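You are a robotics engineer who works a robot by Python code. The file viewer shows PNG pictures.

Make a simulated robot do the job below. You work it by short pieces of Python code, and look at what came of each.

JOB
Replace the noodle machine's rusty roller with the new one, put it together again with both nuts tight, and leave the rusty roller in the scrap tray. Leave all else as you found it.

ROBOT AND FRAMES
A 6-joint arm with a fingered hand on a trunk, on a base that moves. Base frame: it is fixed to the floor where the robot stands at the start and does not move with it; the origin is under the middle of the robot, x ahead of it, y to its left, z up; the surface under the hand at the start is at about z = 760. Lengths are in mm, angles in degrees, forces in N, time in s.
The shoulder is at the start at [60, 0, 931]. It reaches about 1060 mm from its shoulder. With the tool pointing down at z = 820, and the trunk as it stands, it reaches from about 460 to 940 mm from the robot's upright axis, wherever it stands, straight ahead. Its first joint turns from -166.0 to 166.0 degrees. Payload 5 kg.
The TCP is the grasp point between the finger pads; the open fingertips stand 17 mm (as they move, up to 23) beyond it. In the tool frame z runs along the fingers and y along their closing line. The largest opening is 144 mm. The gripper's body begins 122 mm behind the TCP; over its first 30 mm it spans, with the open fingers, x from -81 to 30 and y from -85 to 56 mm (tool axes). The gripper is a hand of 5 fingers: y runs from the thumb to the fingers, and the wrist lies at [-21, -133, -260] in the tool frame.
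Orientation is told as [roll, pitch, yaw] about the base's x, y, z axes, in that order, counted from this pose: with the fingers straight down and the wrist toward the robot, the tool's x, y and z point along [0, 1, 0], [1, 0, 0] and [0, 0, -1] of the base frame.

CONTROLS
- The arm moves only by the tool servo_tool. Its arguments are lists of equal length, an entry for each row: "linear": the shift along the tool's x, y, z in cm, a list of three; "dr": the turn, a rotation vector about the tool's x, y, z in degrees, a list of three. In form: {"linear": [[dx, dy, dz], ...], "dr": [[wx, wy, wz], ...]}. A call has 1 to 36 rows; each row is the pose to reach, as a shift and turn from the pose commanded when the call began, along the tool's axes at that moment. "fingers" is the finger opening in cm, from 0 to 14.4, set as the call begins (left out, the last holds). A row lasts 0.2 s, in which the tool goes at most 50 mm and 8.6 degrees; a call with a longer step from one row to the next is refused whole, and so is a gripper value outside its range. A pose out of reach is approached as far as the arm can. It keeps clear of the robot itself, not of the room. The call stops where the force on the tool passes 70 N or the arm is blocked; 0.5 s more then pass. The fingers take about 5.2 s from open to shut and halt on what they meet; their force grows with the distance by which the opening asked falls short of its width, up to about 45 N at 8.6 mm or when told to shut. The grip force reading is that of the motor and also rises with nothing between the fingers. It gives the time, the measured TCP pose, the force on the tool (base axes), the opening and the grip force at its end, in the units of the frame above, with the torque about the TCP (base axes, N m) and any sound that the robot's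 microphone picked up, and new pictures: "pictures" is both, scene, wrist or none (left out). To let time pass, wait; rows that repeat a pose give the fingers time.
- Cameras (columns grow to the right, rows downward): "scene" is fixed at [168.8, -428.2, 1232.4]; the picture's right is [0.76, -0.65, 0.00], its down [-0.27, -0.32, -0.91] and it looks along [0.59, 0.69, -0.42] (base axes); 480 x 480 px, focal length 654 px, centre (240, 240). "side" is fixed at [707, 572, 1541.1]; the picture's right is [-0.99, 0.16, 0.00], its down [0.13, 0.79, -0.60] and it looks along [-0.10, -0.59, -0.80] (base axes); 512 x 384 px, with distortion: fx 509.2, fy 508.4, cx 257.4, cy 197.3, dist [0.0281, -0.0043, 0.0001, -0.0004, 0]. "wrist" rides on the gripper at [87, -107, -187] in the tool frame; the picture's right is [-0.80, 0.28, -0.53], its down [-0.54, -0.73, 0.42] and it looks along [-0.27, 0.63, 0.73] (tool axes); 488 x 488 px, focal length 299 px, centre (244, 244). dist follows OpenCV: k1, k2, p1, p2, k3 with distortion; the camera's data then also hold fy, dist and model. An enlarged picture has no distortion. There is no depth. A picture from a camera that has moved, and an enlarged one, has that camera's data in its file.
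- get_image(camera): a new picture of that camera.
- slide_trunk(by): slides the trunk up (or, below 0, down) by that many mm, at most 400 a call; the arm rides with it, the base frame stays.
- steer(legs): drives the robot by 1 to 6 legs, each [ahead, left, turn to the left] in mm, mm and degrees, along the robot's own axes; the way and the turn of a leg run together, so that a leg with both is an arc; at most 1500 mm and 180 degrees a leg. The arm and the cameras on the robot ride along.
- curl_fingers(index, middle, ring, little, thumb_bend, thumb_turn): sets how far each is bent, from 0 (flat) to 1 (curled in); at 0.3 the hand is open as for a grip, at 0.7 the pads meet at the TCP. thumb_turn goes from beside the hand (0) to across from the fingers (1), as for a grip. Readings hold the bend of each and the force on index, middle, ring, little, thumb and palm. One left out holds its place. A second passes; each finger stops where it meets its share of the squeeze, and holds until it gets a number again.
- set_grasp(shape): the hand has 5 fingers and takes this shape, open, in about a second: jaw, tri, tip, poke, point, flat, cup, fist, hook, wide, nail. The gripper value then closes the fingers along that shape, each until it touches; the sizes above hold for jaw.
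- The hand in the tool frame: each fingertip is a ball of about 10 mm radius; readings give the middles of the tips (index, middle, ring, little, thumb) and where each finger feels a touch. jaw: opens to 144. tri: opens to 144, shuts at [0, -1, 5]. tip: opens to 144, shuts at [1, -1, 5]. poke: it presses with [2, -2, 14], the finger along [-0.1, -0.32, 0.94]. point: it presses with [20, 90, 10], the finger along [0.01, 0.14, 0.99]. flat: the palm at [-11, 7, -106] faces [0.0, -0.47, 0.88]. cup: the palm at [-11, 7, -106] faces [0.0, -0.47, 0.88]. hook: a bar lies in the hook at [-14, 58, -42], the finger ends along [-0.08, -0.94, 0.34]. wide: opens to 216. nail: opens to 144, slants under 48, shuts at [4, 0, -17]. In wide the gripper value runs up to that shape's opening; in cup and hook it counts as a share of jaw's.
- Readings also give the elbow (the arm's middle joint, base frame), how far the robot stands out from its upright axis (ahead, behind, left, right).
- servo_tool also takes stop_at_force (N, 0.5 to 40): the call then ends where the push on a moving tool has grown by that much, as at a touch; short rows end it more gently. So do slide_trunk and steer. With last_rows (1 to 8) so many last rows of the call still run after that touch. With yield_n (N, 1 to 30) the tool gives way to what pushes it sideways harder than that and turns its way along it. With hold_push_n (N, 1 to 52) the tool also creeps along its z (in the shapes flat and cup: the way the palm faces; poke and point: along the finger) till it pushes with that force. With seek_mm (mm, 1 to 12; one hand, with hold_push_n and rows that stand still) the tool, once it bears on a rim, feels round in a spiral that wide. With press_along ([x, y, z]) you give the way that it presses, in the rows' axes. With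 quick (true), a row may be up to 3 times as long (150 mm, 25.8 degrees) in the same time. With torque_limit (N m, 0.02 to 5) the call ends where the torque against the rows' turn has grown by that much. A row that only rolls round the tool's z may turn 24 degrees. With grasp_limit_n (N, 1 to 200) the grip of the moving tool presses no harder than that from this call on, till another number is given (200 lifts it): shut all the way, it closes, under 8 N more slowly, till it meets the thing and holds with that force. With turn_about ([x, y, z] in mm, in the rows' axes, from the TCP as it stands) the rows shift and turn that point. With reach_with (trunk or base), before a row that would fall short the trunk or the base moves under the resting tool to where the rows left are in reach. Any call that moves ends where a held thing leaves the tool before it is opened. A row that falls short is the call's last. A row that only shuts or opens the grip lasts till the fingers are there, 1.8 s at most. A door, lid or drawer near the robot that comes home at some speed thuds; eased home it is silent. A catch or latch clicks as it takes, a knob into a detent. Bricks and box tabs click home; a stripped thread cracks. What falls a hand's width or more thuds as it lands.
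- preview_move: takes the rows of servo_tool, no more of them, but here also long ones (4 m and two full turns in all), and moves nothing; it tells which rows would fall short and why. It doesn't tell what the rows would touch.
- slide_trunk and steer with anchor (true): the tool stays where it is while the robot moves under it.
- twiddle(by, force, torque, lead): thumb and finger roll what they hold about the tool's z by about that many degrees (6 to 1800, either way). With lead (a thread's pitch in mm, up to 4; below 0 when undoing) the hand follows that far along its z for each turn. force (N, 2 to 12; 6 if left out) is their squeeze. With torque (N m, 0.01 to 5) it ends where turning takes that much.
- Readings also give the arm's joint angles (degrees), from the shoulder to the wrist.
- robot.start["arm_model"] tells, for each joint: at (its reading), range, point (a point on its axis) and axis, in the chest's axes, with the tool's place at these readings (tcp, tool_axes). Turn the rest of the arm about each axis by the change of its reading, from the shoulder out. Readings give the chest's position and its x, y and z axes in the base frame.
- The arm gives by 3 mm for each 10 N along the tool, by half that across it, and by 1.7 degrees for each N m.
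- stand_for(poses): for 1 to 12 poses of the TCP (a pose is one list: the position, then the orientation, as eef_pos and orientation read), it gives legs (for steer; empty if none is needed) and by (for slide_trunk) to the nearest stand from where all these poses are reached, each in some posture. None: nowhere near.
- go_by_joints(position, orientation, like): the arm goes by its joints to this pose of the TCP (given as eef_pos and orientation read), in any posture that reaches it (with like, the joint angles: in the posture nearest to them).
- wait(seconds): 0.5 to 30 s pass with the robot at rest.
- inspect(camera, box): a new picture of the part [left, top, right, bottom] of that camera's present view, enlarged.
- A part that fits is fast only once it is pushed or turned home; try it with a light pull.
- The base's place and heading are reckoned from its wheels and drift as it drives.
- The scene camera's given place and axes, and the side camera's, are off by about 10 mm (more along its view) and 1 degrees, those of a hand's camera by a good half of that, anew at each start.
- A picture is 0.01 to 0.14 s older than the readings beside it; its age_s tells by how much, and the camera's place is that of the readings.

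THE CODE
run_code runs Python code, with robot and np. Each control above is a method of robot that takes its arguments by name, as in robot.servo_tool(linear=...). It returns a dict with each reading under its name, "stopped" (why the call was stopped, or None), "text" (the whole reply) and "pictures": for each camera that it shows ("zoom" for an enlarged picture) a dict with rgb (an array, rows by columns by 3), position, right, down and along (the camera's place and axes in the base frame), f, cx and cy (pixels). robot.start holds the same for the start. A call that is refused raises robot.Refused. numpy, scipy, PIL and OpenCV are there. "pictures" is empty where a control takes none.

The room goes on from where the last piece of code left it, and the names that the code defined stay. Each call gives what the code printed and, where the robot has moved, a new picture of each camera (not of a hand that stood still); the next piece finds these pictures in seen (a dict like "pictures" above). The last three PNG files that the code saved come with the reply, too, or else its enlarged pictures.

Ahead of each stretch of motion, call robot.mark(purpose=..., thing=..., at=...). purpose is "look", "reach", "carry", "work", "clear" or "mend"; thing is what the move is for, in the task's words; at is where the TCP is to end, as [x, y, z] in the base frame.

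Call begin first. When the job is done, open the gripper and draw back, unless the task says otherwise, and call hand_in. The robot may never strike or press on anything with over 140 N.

Request:
begin()

```text
The code runs in /workdir/runs/start0.
time: 0.0
eef_pos: [534.7, -64.1, 1006.9]
orientation: [0.0, 0.0, -0.1]
wrist_force: [0.2, -0.8, 0.2]
moment: [0.05, 0.03, 0.01]
width: 143.6
grip_force: 0.1
shape: jaw
bend: [0.3, 0.3, 0.3, 0.3, 0.3, 0.97]
finger forces: [0.1, 0.0, 0.0, 0.1, 0.0, 0.1]
fingertips: [[8.7, 80.1, 4.9], [-16.2, 82.2, 6.1], [-38.4, 82.6, 0.0], [-61.2, 79.8, -25.7], [0.5, -83.0, 3.0]]
joint angles: [14.2, -16.1, 0.0, 113.4, -2.9, 55.0, -34.0]
elbow: [2.6, 15.9, 1280.9]
trunk travel left (down, up): [-340.0, 250.0]
robot x, y, heading: [-0.2, -2.6, 0.1]
stands out: [642.0, 319.0, 319.0, 319.0]
chest position: [0.5, -0.4, 930.5]
chest axes: [[1.0, 0.0002, -0.0004], [-0.0002, 1.0, -0.0003], [0.0004, 0.0003, 1.0]]
at 0 s; pictures: scene, wrist, side
```

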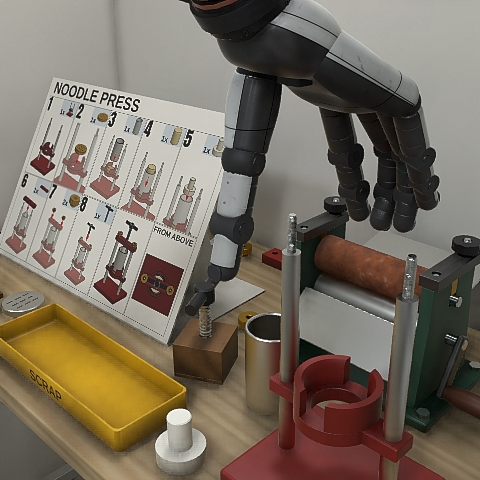

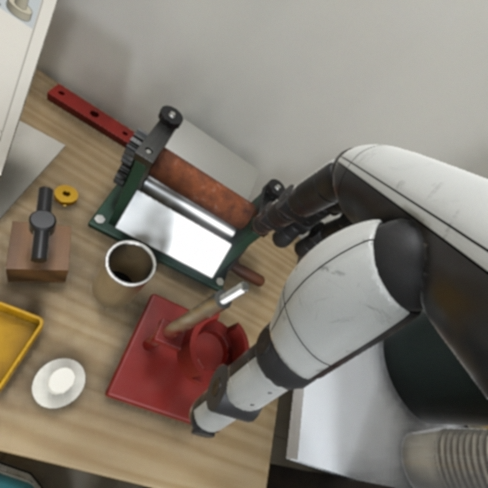

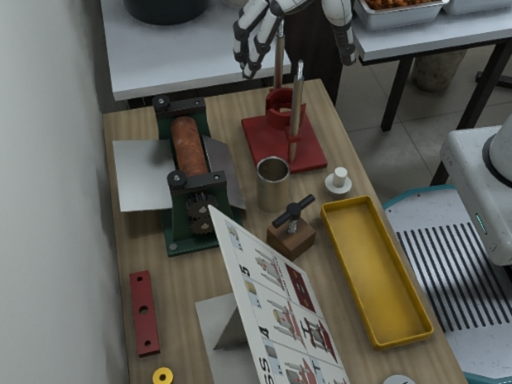

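```python
print(robot.start.keys())
print(robot.start['arm_model'])
from PIL import Image
def save(r,name,key=None):
    p=r['pictures']
    k=key or list(p.keys())[0]
    Image.fromarray(p[k]['rgb']).save(name)
    return p[k]
a=save(robot.inspect(camera='side',box=[100,80,260,260]),'a.png')
b=save(robot.inspect(camera='scene',box=[270,180,480,440]),'b.png')
c=save(robot.inspect(camera='wrist',box=[70,80,310,320]),'c.png')
print({k:v for k,v in a.items() if k!='rgb'}, a['rgb'].shape)
```

```text
dict_keys(['stopped', 'text', 'time', 'eef_pos', 'orientation', 'wrist_force', 'moment', 'width', 'grip_force', 'shape', 'bend', 'finger forces', 'fingertips', 'joint angles', 'elbow', 'trunk travel left (down, up)', 'robot x, y, heading', 'stands out', 'chest position', 'chest axes', 'pictures', 'arm_model'])
{'at': [14.23, -16.06, 0.0, 113.4, -2.91, 54.99, -34.02], 'range': [[-164.0, 164.0], [-84.0, 118.0], [0.0, 0.0], [2.0, 147.0], [-164.0, 164.0], [-164.0, 164.0], [-172.0, 172.0]], 'point': [[59.7, -0.2, -171.4], [59.6, -0.2, 0.3], [31.1, 6.9, 102.2], [1.1, 14.5, 351.0], [132.2, -18.8, 373.1], [400.4, -86.8, 337.5], [442.5, -86.7, 281.6]], 'axis': [[0.0004, 0.0003, -1.0], [0.2457, 0.9693, 0.0004], [0.0, 0.0, 0.0], [0.2457, 0.9693, 0.0004], [0.9614, -0.2437, -0.1275], [0.688, 0.7178, -0.1071], [0.602, 0.0007, -0.7985]], 'slides': [False, False, False, False, False, False, False], 'tcp': [533.8, -65.2, 77.4], 'tool_axes': [[0.0001, 1.0, 0.001], [1.0, -0.0001, 0.0002], [0.0002, 0.001, -1.0]]}
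{'position': array([ 707. ,  572. , 1541.1]), 'right': array([-0.9865,  0.1637,  0.    ]), 'down': array([ 0.1314,  0.7921, -0.596 ]), 'along': array([-0.0975, -0.588 , -0.803 ]), 'f': 1085.9, 'cx': 420.5, 'cy': 250.1, 'age_s': 0.078} (384, 512, 3)
at 0 s; pictures: a.png, b.png, c.png
```

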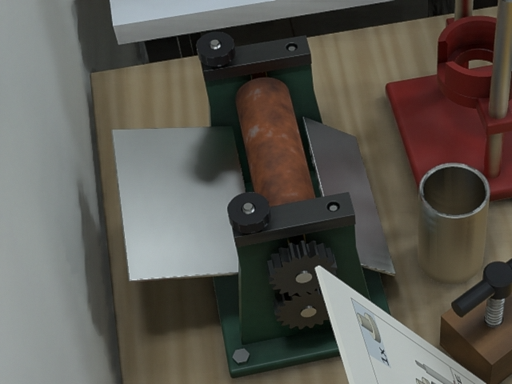

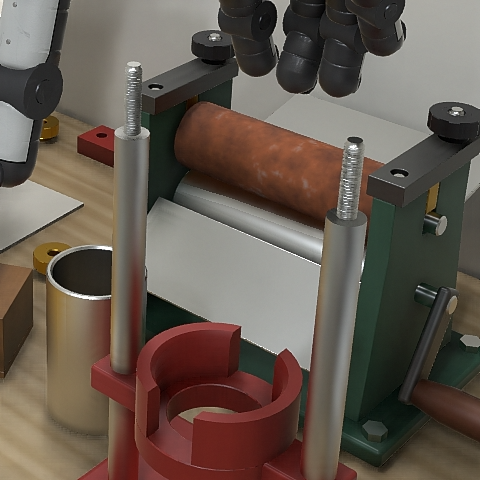

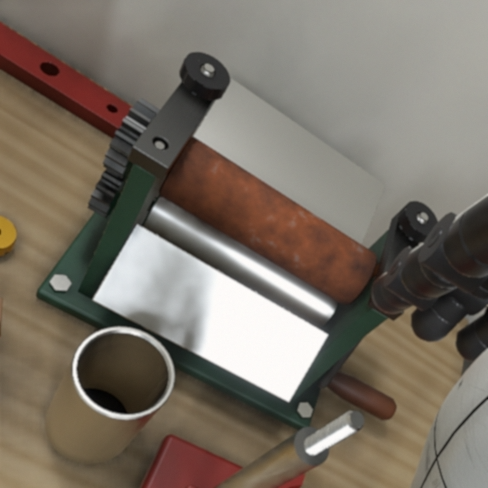

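```python
def z(cam,box,name,scale=2):
    r=robot.inspect(camera=cam,box=box)
    p=list(r['pictures'].values())[0]
    im=Image.fromarray(p['rgb'])
    im.resize((int(im.width*scale),int(im.height*scale)),Image.LANCZOS).save(name)
    return p
def full(cam,name,scale=2):
    r=robot.get_image(camera=cam)
    p=list(r['pictures'].values())[0]
    im=Image.fromarray(p['rgb'])
    im.resize((int(im.width*scale),int(im.height*scale)),Image.LANCZOS).save(name)
    return p
S0=full('scene','a.png');D0=full('side','b.png');W0=full('wrist','c.png')
for p in (S0,D0,W0): print({k:v for k,v in p.items() if k!='rgb'})
```

```text
{'position': array([ 168.8, -428.2, 1232.4]), 'right': array([ 0.7634, -0.6459,  0.    ]), 'down': array([-0.271 , -0.3203, -0.9077]), 'along': array([ 0.5863,  0.693 , -0.4196]), 'f': 653.5, 'cx': 240.0, 'cy': 240.0, 'age_s': 0.059}
{'position': array([ 707. ,  572. , 1541.1]), 'right': array([-0.9865,  0.1637,  0.    ]), 'down': array([ 0.1314,  0.7921, -0.596 ]), 'along': array([-0.0975, -0.588 , -0.803 ]), 'f': 509.2, 'cx': 257.4, 'cy': 197.3, 'fy': 508.4, 'dist': array([ 0.0281, -0.0043,  0.0001, -0.0004,  0.    ]), 'model': 'radial', 'age_s': 0.078}
{'position': array([ 428.3,   22.2, 1195.1]), 'right': array([ 0.2849, -0.7958,  0.5344]), 'down': array([-0.7256, -0.5434, -0.4222]), 'along': array([ 0.6263, -0.2674, -0.7322]), 'f': 298.6, 'cx': 244.0, 'cy': 244.0, 'age_s': 0.024}
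at 0 s; pictures: a.png, b.png, c.png
```

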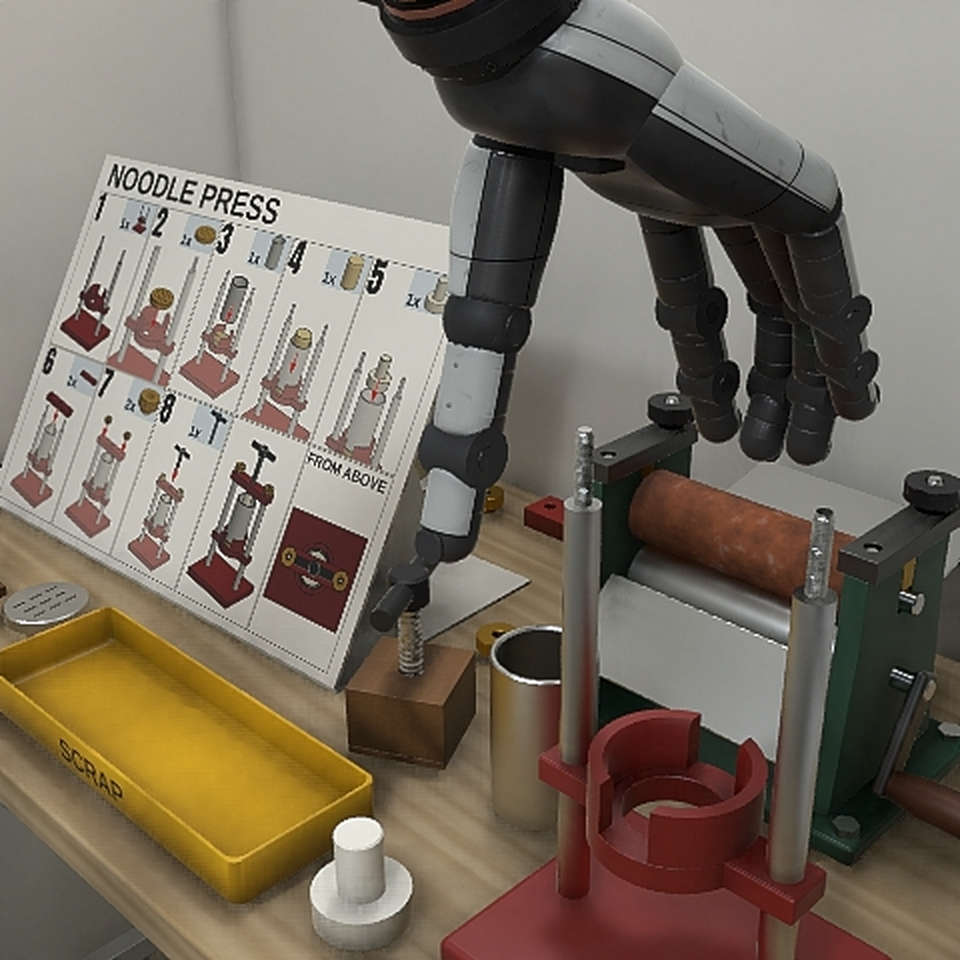

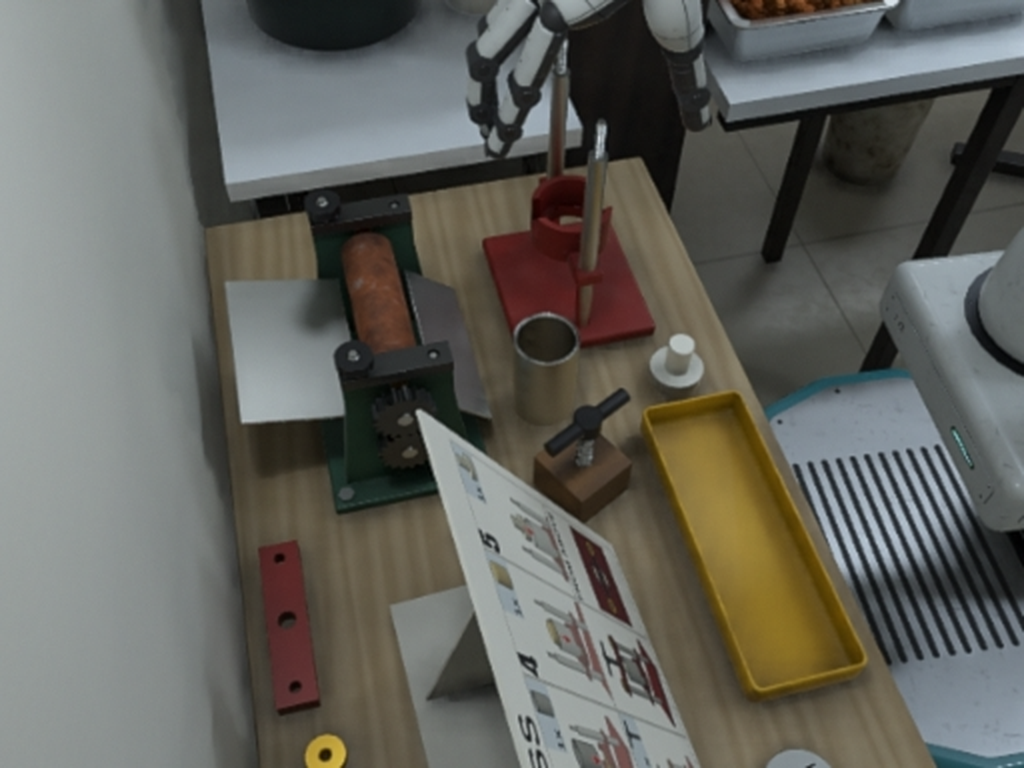

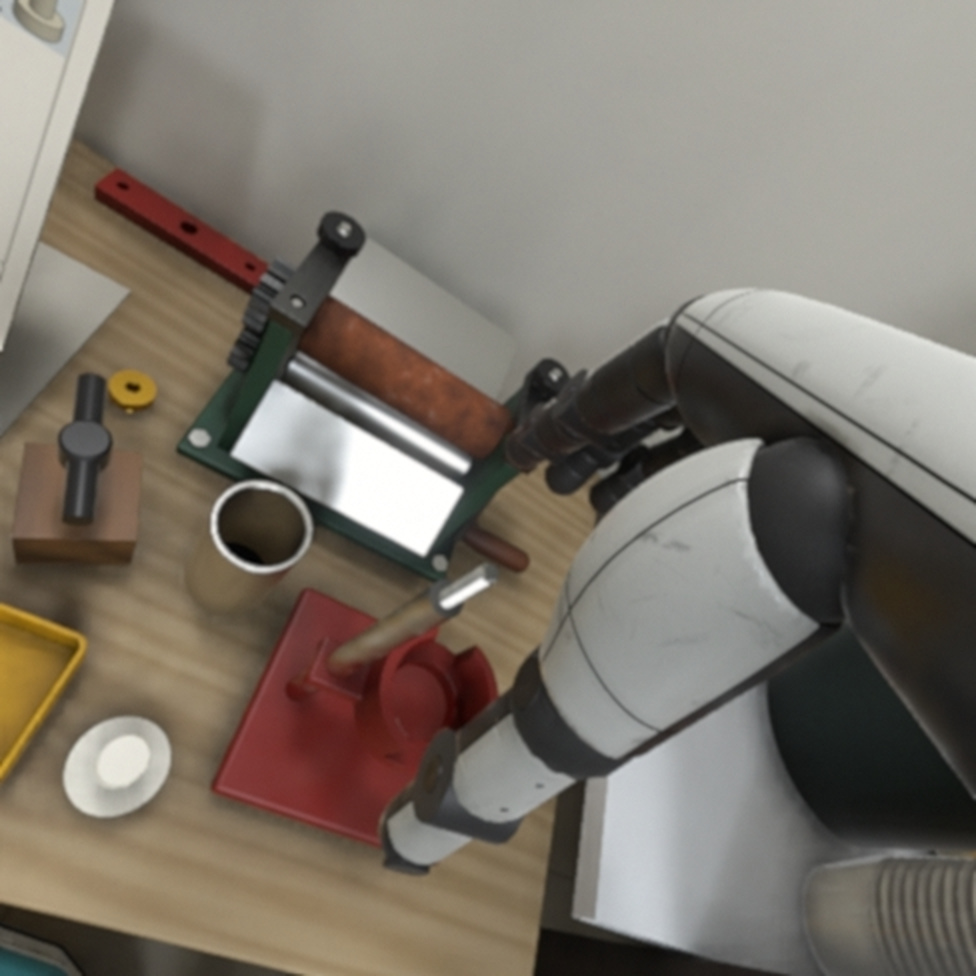

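```python
import cv2
def ray(p,u,v):
    if 'dist' in p:
        K=np.array([[p['f'],0,p['cx']],[0,p['fy'],p['cy']],[0,0,1]])
        x,y=cv2.undistortPoints(np.array([[[u,v]]],float),K,np.array(p['dist']))[0,0]
    else:
        x=(u-p['cx'])/p['f'];y=(v-p['cy'])/p['f']
    d=np.array(p['along'])+x*np.array(p['right'])+y*np.array(p['down'])
    return np.array(p['position'],float),d/np.linalg.norm(d)
def onz(p,u,v,zz):
    o,d=ray(p,u,v);return o+d*(zz-o[2])/d[2]
def tri(*obs):
    A=np.zeros((3,3));b=np.zeros(3);R=[]
    for p,u,v in obs:
        o,d=ray(p,u,v);M=np.eye(3)-np.outer(d,d);A+=M;b+=M@o;R.append((o,M))
    x=np.linalg.solve(A,b)
    return x.round(1),[round(float(np.linalg.norm(M@(x-o))),1) for o,M in R]
def proj(p,X):
    d=np.array(X,float)-p['position']
    zz=d@p['along']
    x=d@p['right']/zz;y=d@p['down']/zz
    if 'dist' in p:
        k=p['dist'];r2=x*x+y*y;s=1+k[0]*r2+k[1]*r2*r2
        return np.array([p['cx']+p['f']*x*s,p['cy']+p['fy']*y*s])
    return np.array([p['cx']+p['f']*x,p['cy']+p['f']*y])
np.set_printoptions(suppress=True,precision=2)
print('nutL',tri((S0,671/2,402/2),(D0,353/2,357/2),(W0,344/2,229/2)))
print('nutR',tri((S0,935/2,481/2),(D0,323/2,203/2),(W0,553/2,375/2)))
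print('pinL',tri((S0,608/2,455/2),(D0,433/2,353/2),(W0,296/2,302/2)))
print('pinR',tri((S0,872/2,547/2),(D0,394/2,206/2)))
print('postL',tri((S0,585/2,430/2),(D0,601/2,125/2),(W0,490/2,574/2)))
print('postR',tri((S0,824/2,511/2),(D0,563/2,40/2)))
for n,uv in dict(tray1=(643,410),tray2=(740,392),tray3=(866,665),tray4=(752,697)).items(): print(n,onz(D0,uv[0]/2,uv[1]/2,785))
for n,uv in dict(t1=(207,228),t2=(640,158),t3=(930,768),t4=(258,768),bar1=(280,557),bar2=(295,688),ynut=(325,752)).items(): print(n,onz(D0,uv[0]/2,uv[1]/2,760))
z('scene',[0,240,120,360],'a.png');z('side',[300,280,440,384],'b.png');z('scene',[200,220,320,340],'c.png')
```

```text
nutL (array([750.9,  78. , 939. ]), [5.2, 2.6, 5.7])
nutR (array([766.7, -93.2, 939. ]), [6.4, 5.4, 8.1])
pinL (array([690.4,  72.2, 922.8]), [5.9, 3.4, 6.5])
pinR (array([ 703.3, -105.1,  920.4]), [1.2, 1.2])
postL (array([ 538.6,  -57.7, 1019.7]), [4.8, 5.6, 5.9])
postR (array([ 542. , -179.8, 1019.6]), [2.2, 2.2])
tray1 [502.47  54.84 785.  ]
tray2 [409.13  49.49 785.  ]
tray3 [391.14 318.41 785.  ]
tray4 [485.06 328.61 785.  ]
t1 [ 904.17 -276.59  760.  ]
t2 [ 414.2  -311.76  760.  ]
t3 [363.33 393.52 760.  ]
t4 [858.36 311.95 760.  ]
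bar1 [837.75 137.55 760.  ]
bar2 [829.12 254.93 760.  ]
ynut [808.5  308.52 760.  ]
at 0 s; pictures: a.png, b.png, c.png
```

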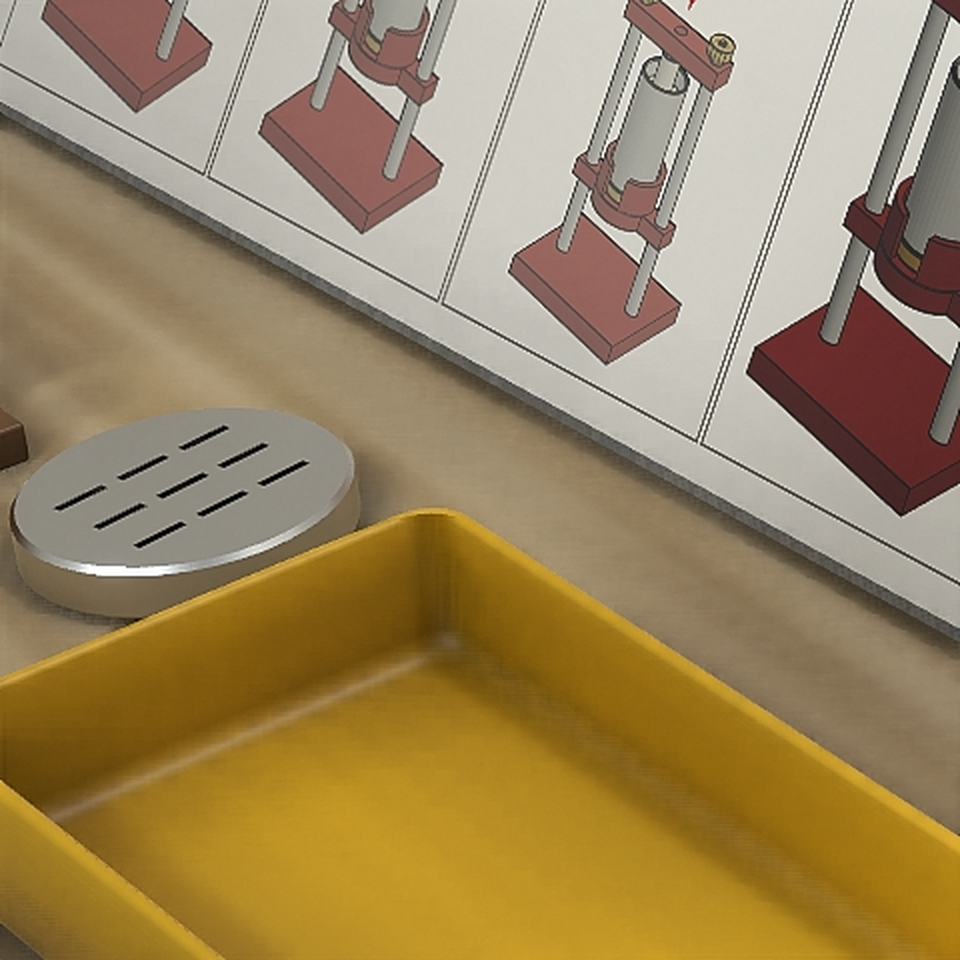

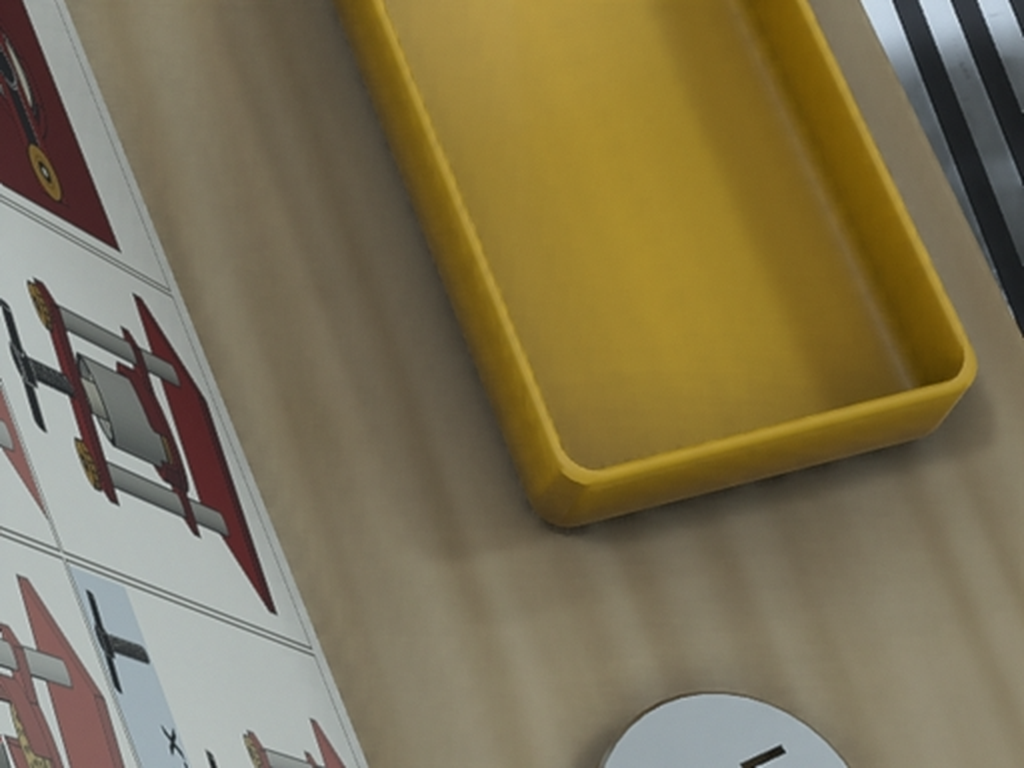

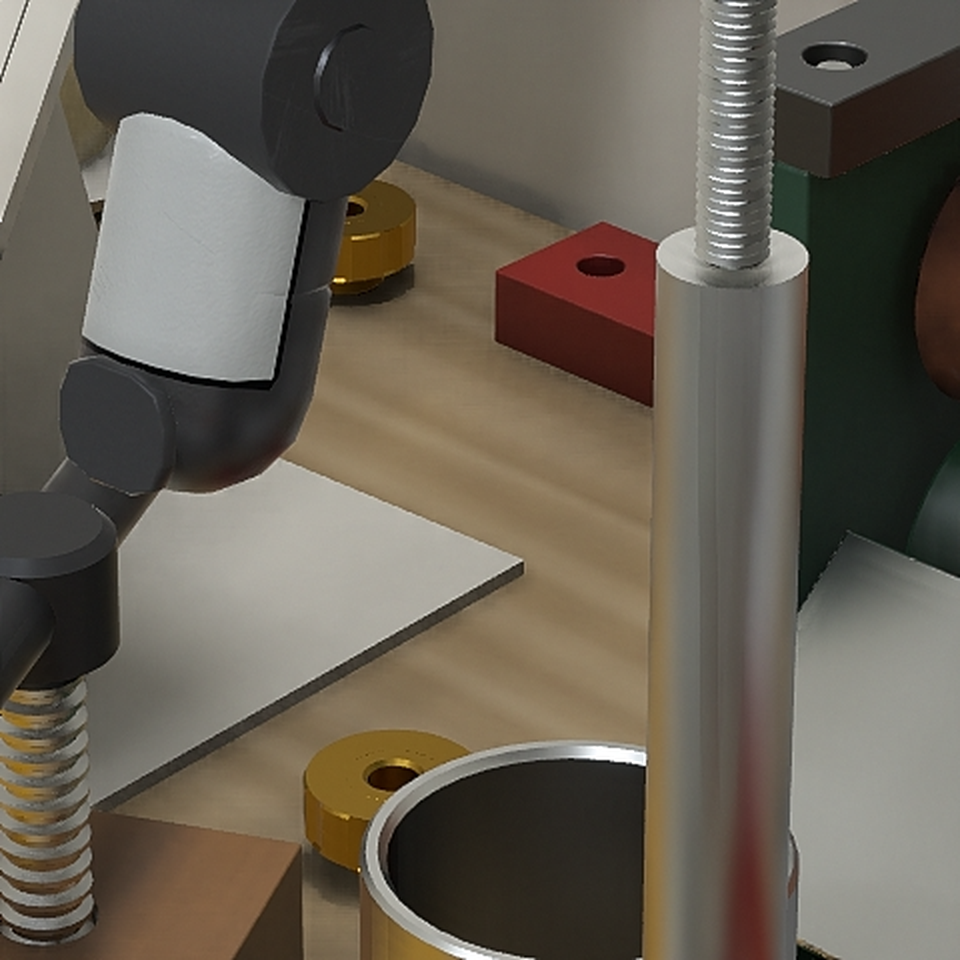

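```python
print(onz(S0,2,294,770))
Sa=z('scene',[400,225,480,325],'a.png');Da=z('side',[155,160,245,228],'b.png');Db=z('side',[140,85,226,150],'c.png')
```

```text
[436.07 414.85 770.  ]
at 0 s; pictures: a.png, b.png, c.png
```

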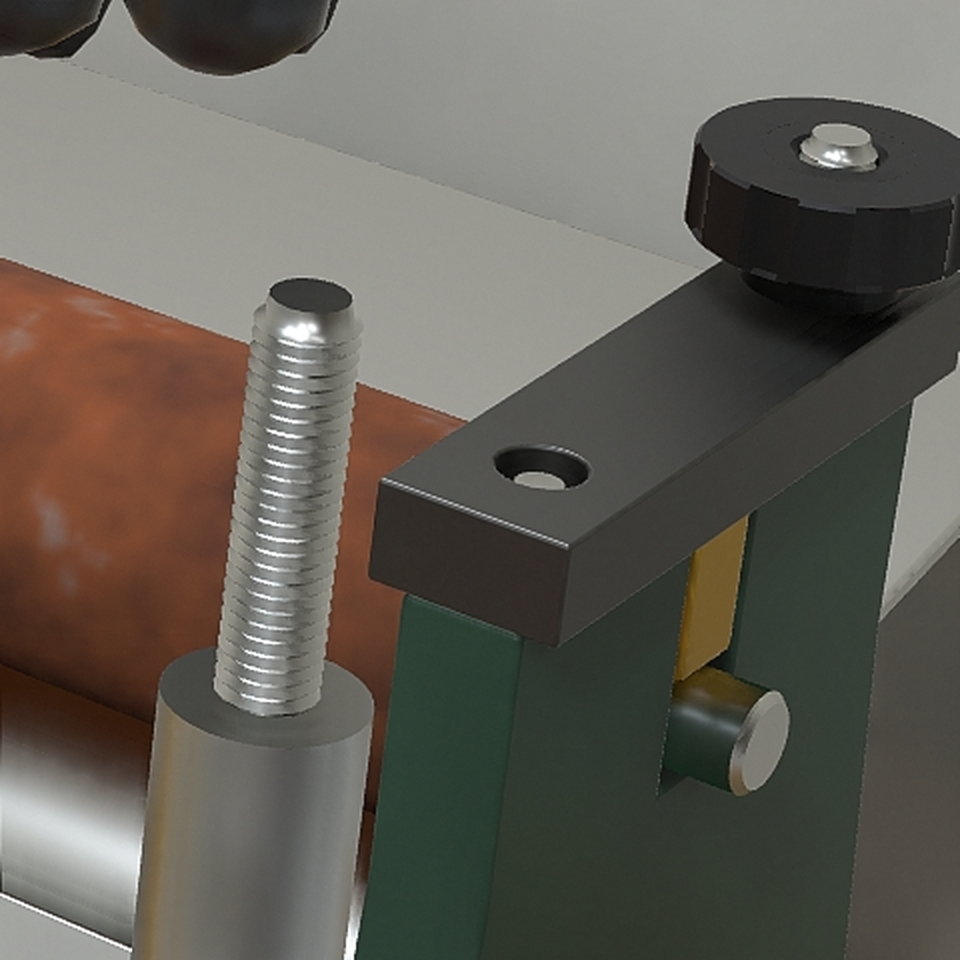

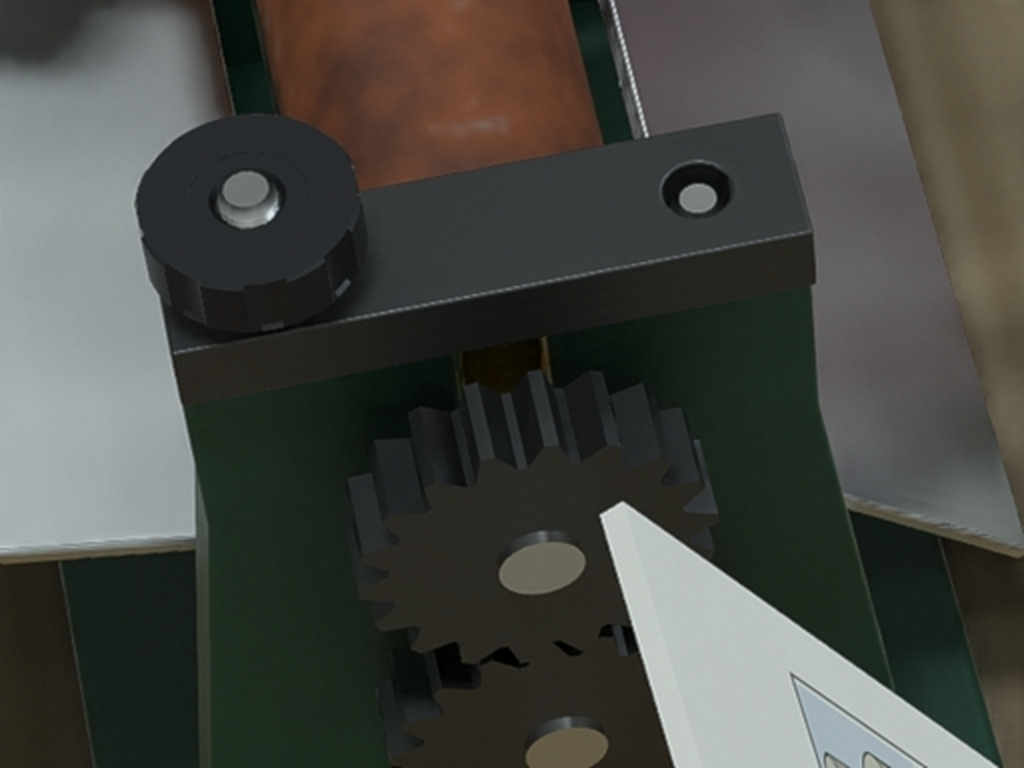

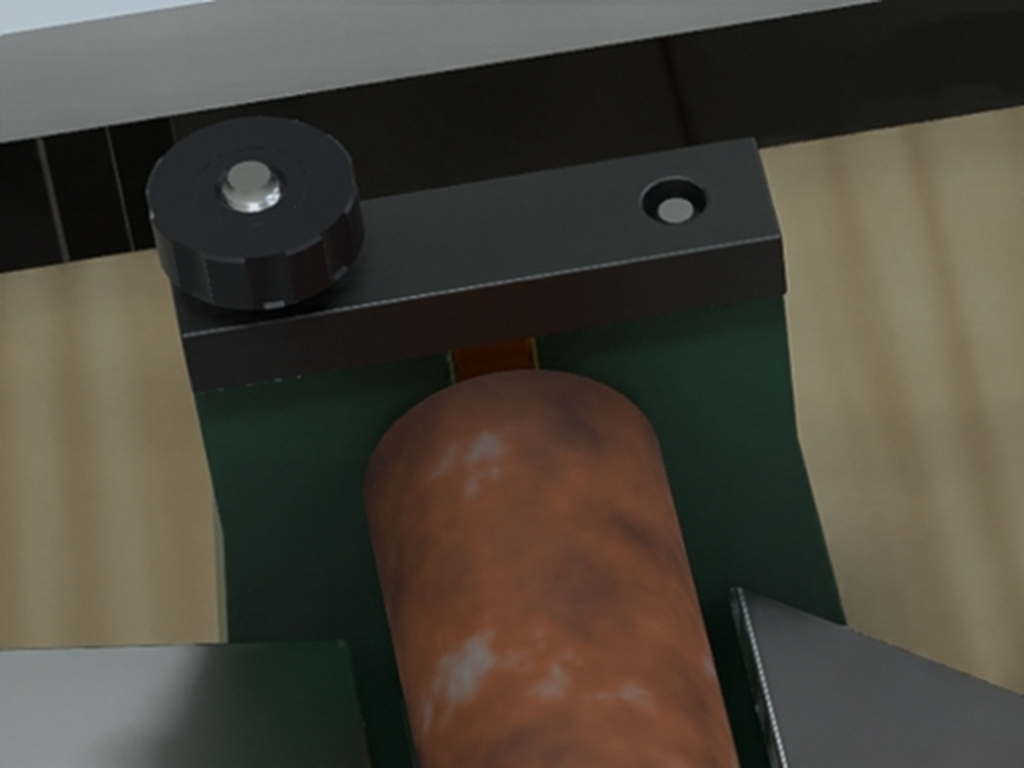

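```python
Sb=z('scene',[285,190,365,270],'a.png');Wa=z('wrist',[110,100,200,190],'b.png');Wb=z('wrist',[210,170,300,260],'c.png')
```

```text
at 0 s; pictures: a.png, b.png, c.png
```

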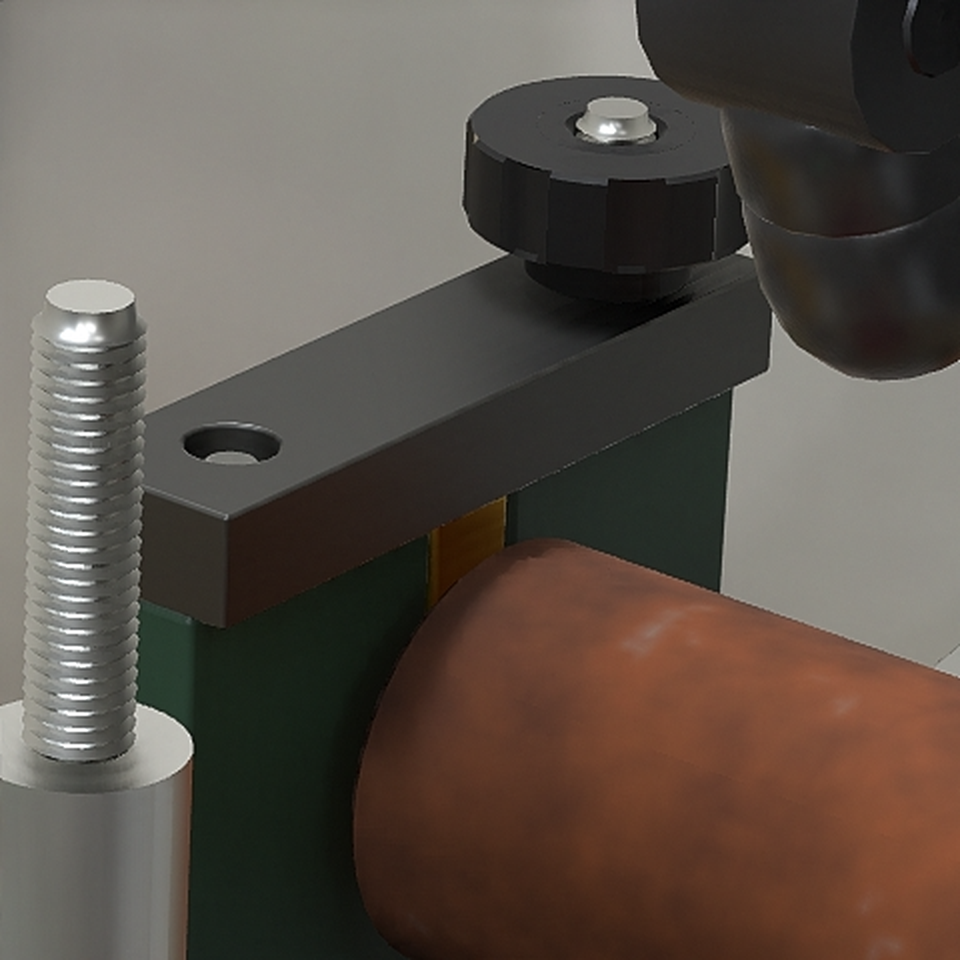

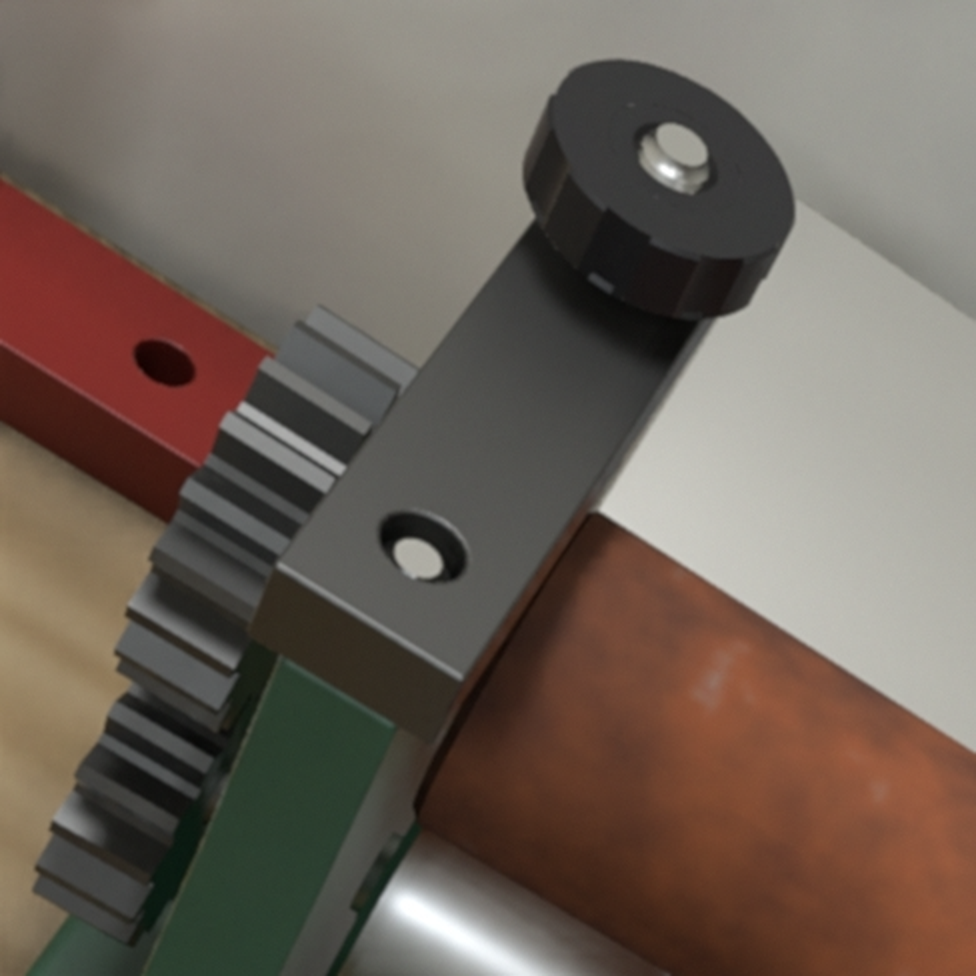

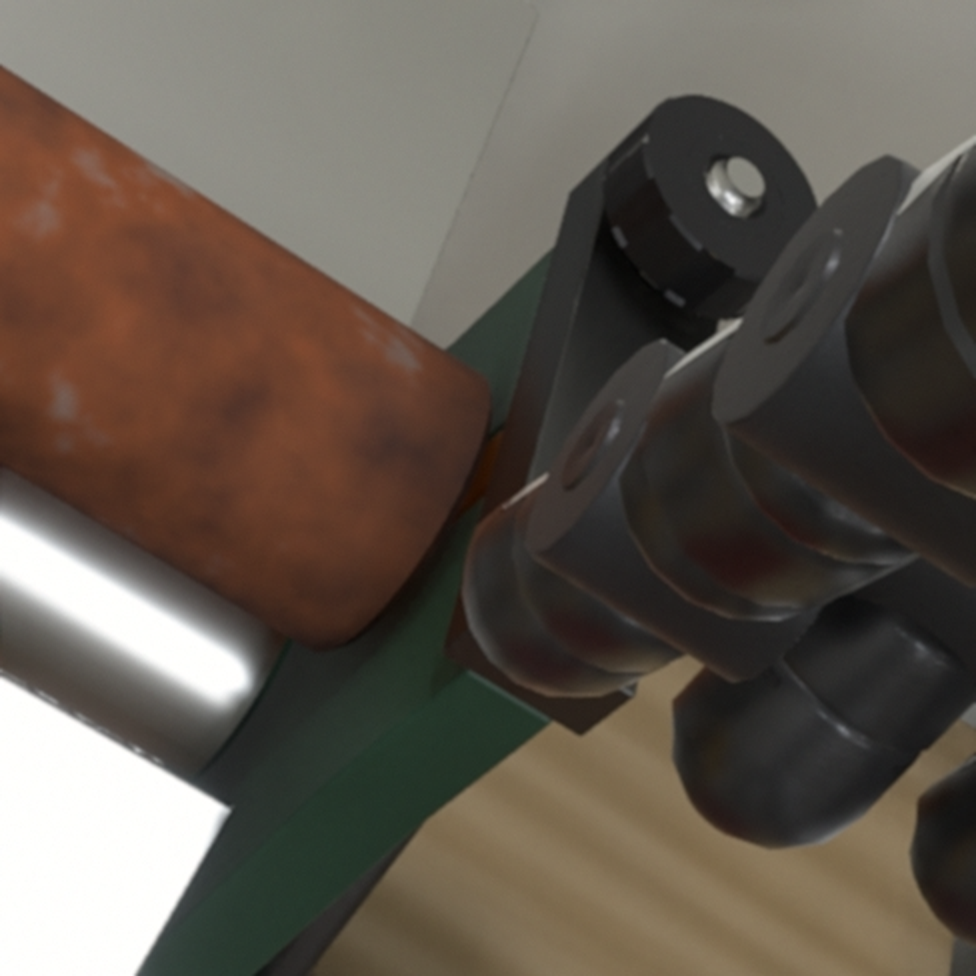

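```python
Dc=z('side',[225,10,365,115],'a.png');Wc=z('wrist',[170,260,290,380],'b.png');Sc=z('scene',[330,150,450,270],'c.png')
```

```text
at 0 s; pictures: a.png, b.png, c.png
```

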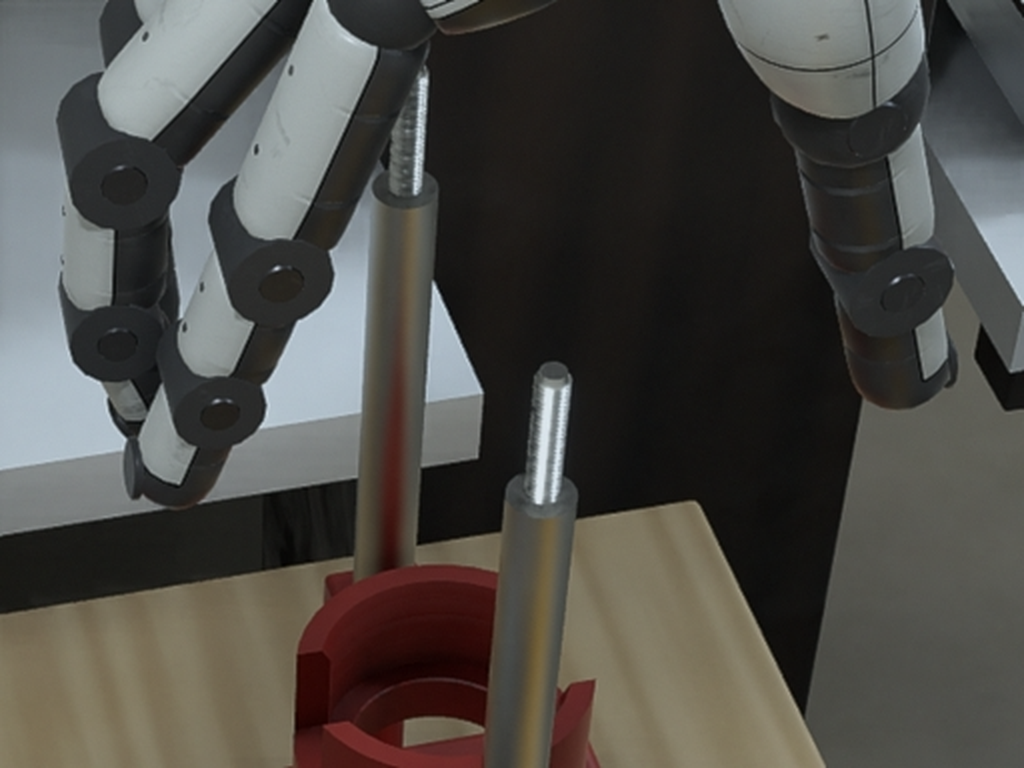

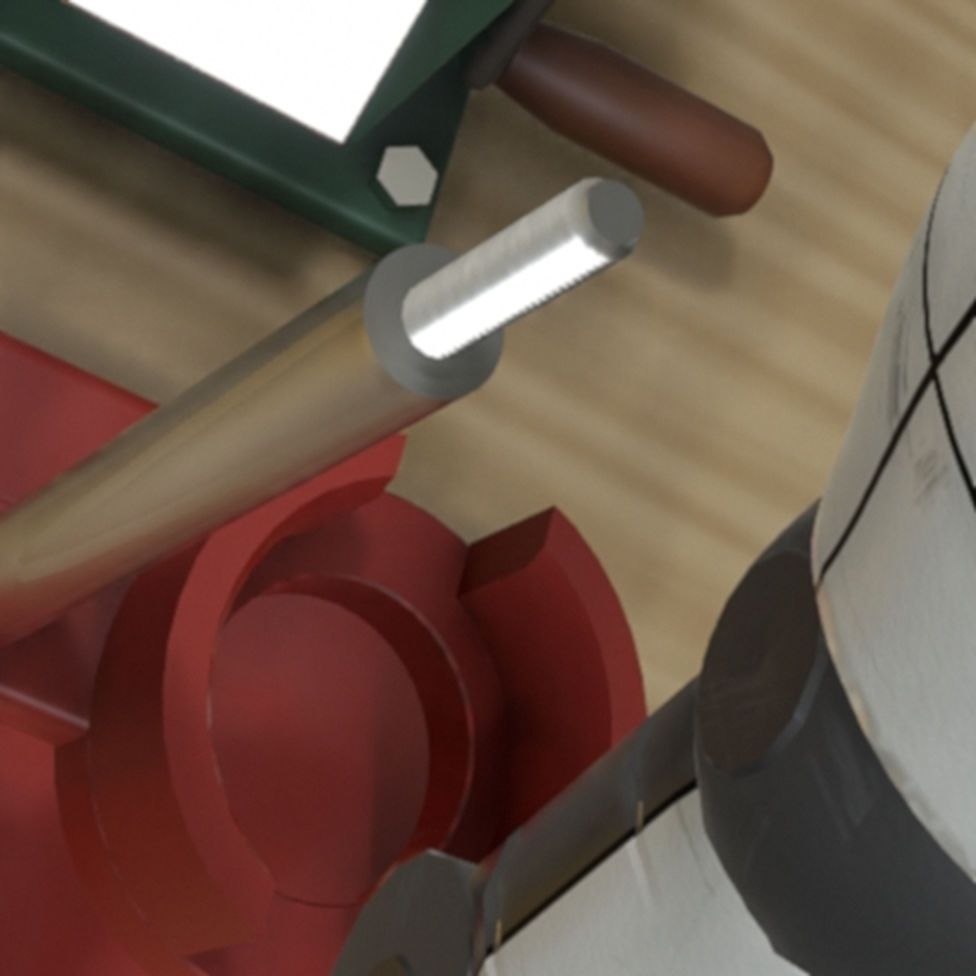

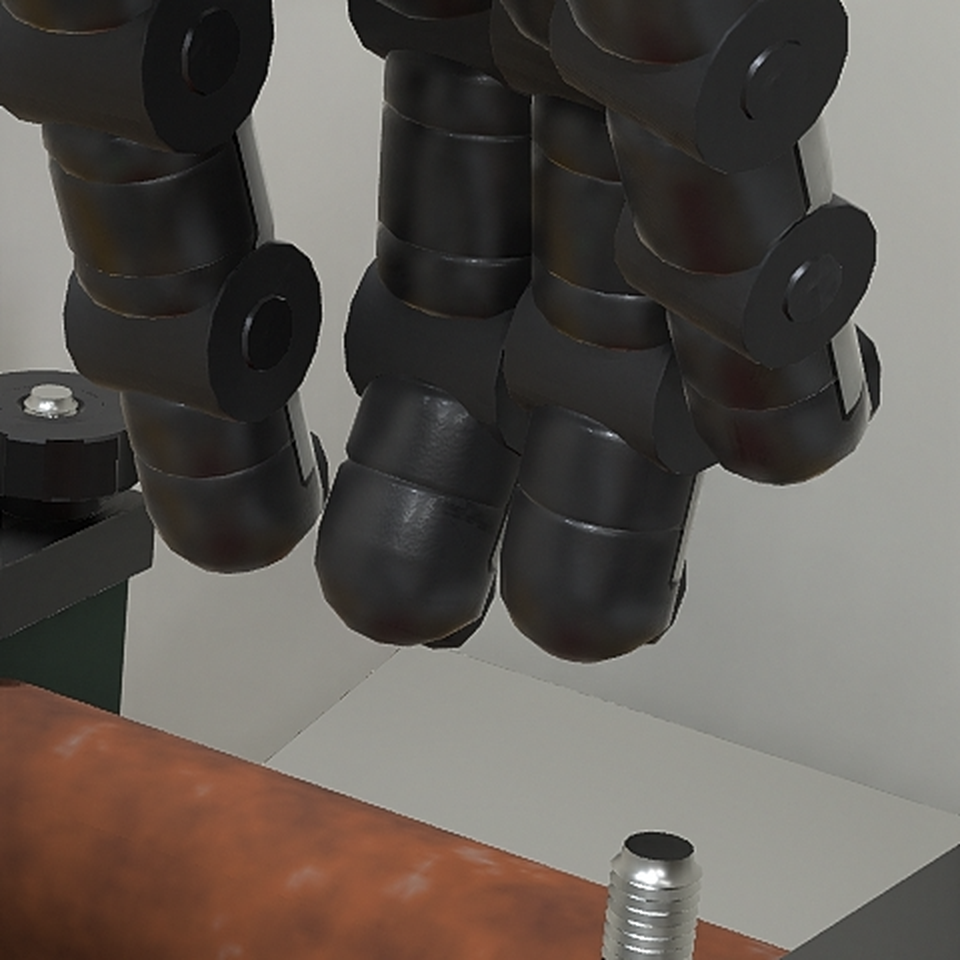

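```python
Dd=z('side',[110,230,310,384],'a.png');Wd=z('wrist',[20,70,180,230],'b.png');Sd=z('scene',[200,220,320,340],'c.png')
```

```text
at 0 s; pictures: a.png, b.png, c.png
```

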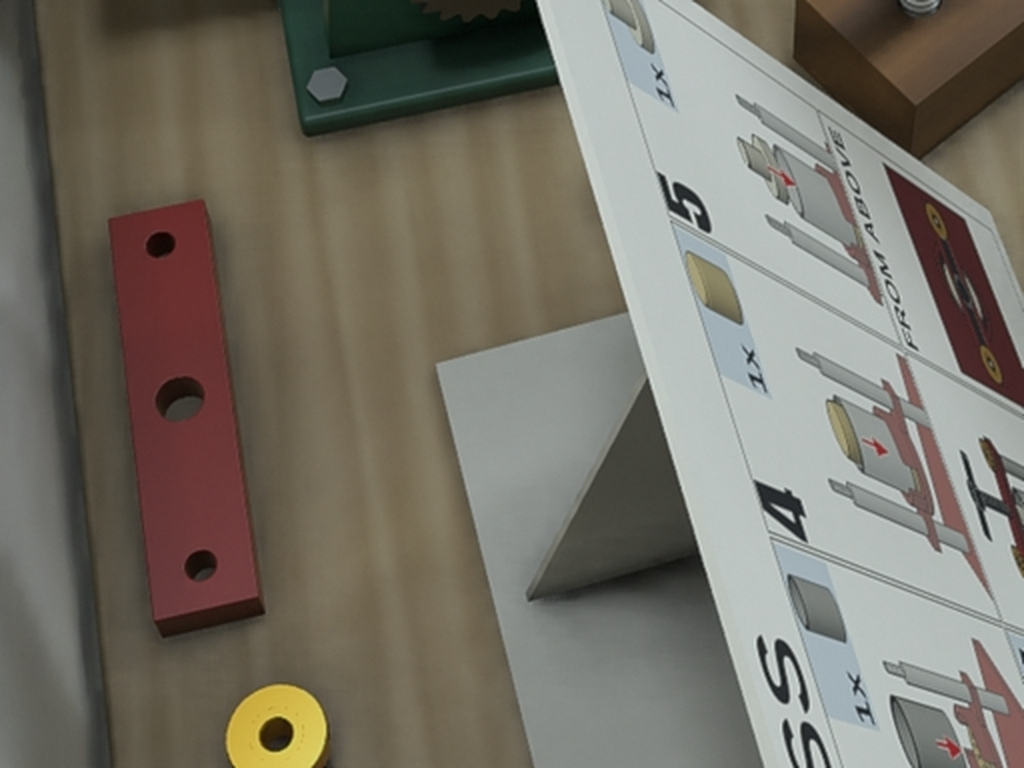

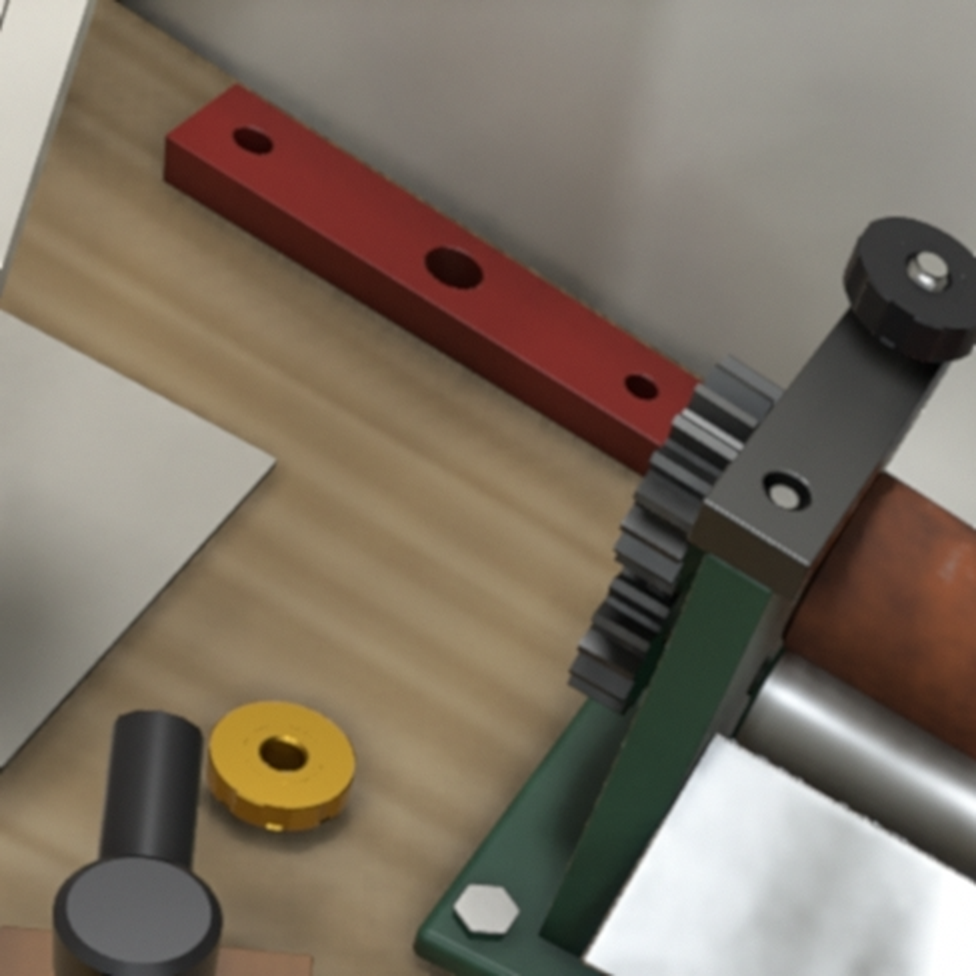

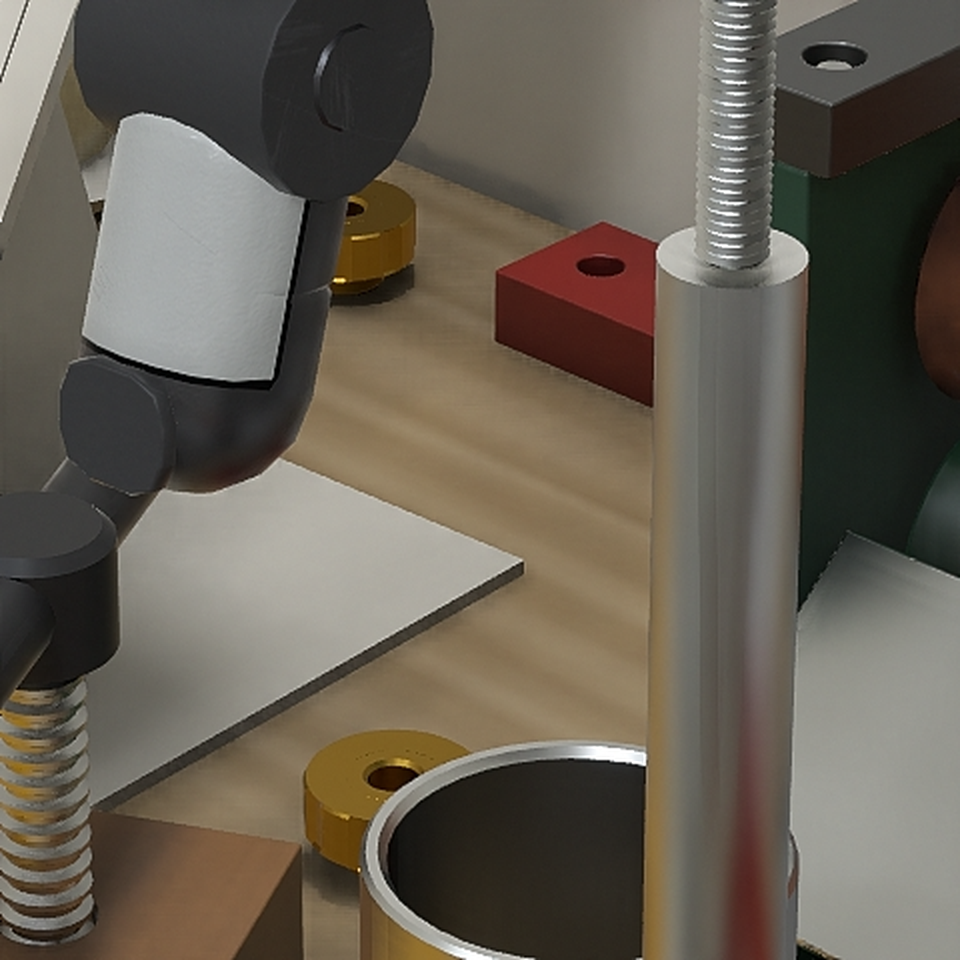

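```python
De=z('side',[240,145,400,265],'a.png');We=z('wrist',[0,200,220,420],'b.png');Se=z('scene',[90,280,290,480],'c.png')
```

```text
at 0 s; pictures: a.png, b.png, c.png
```

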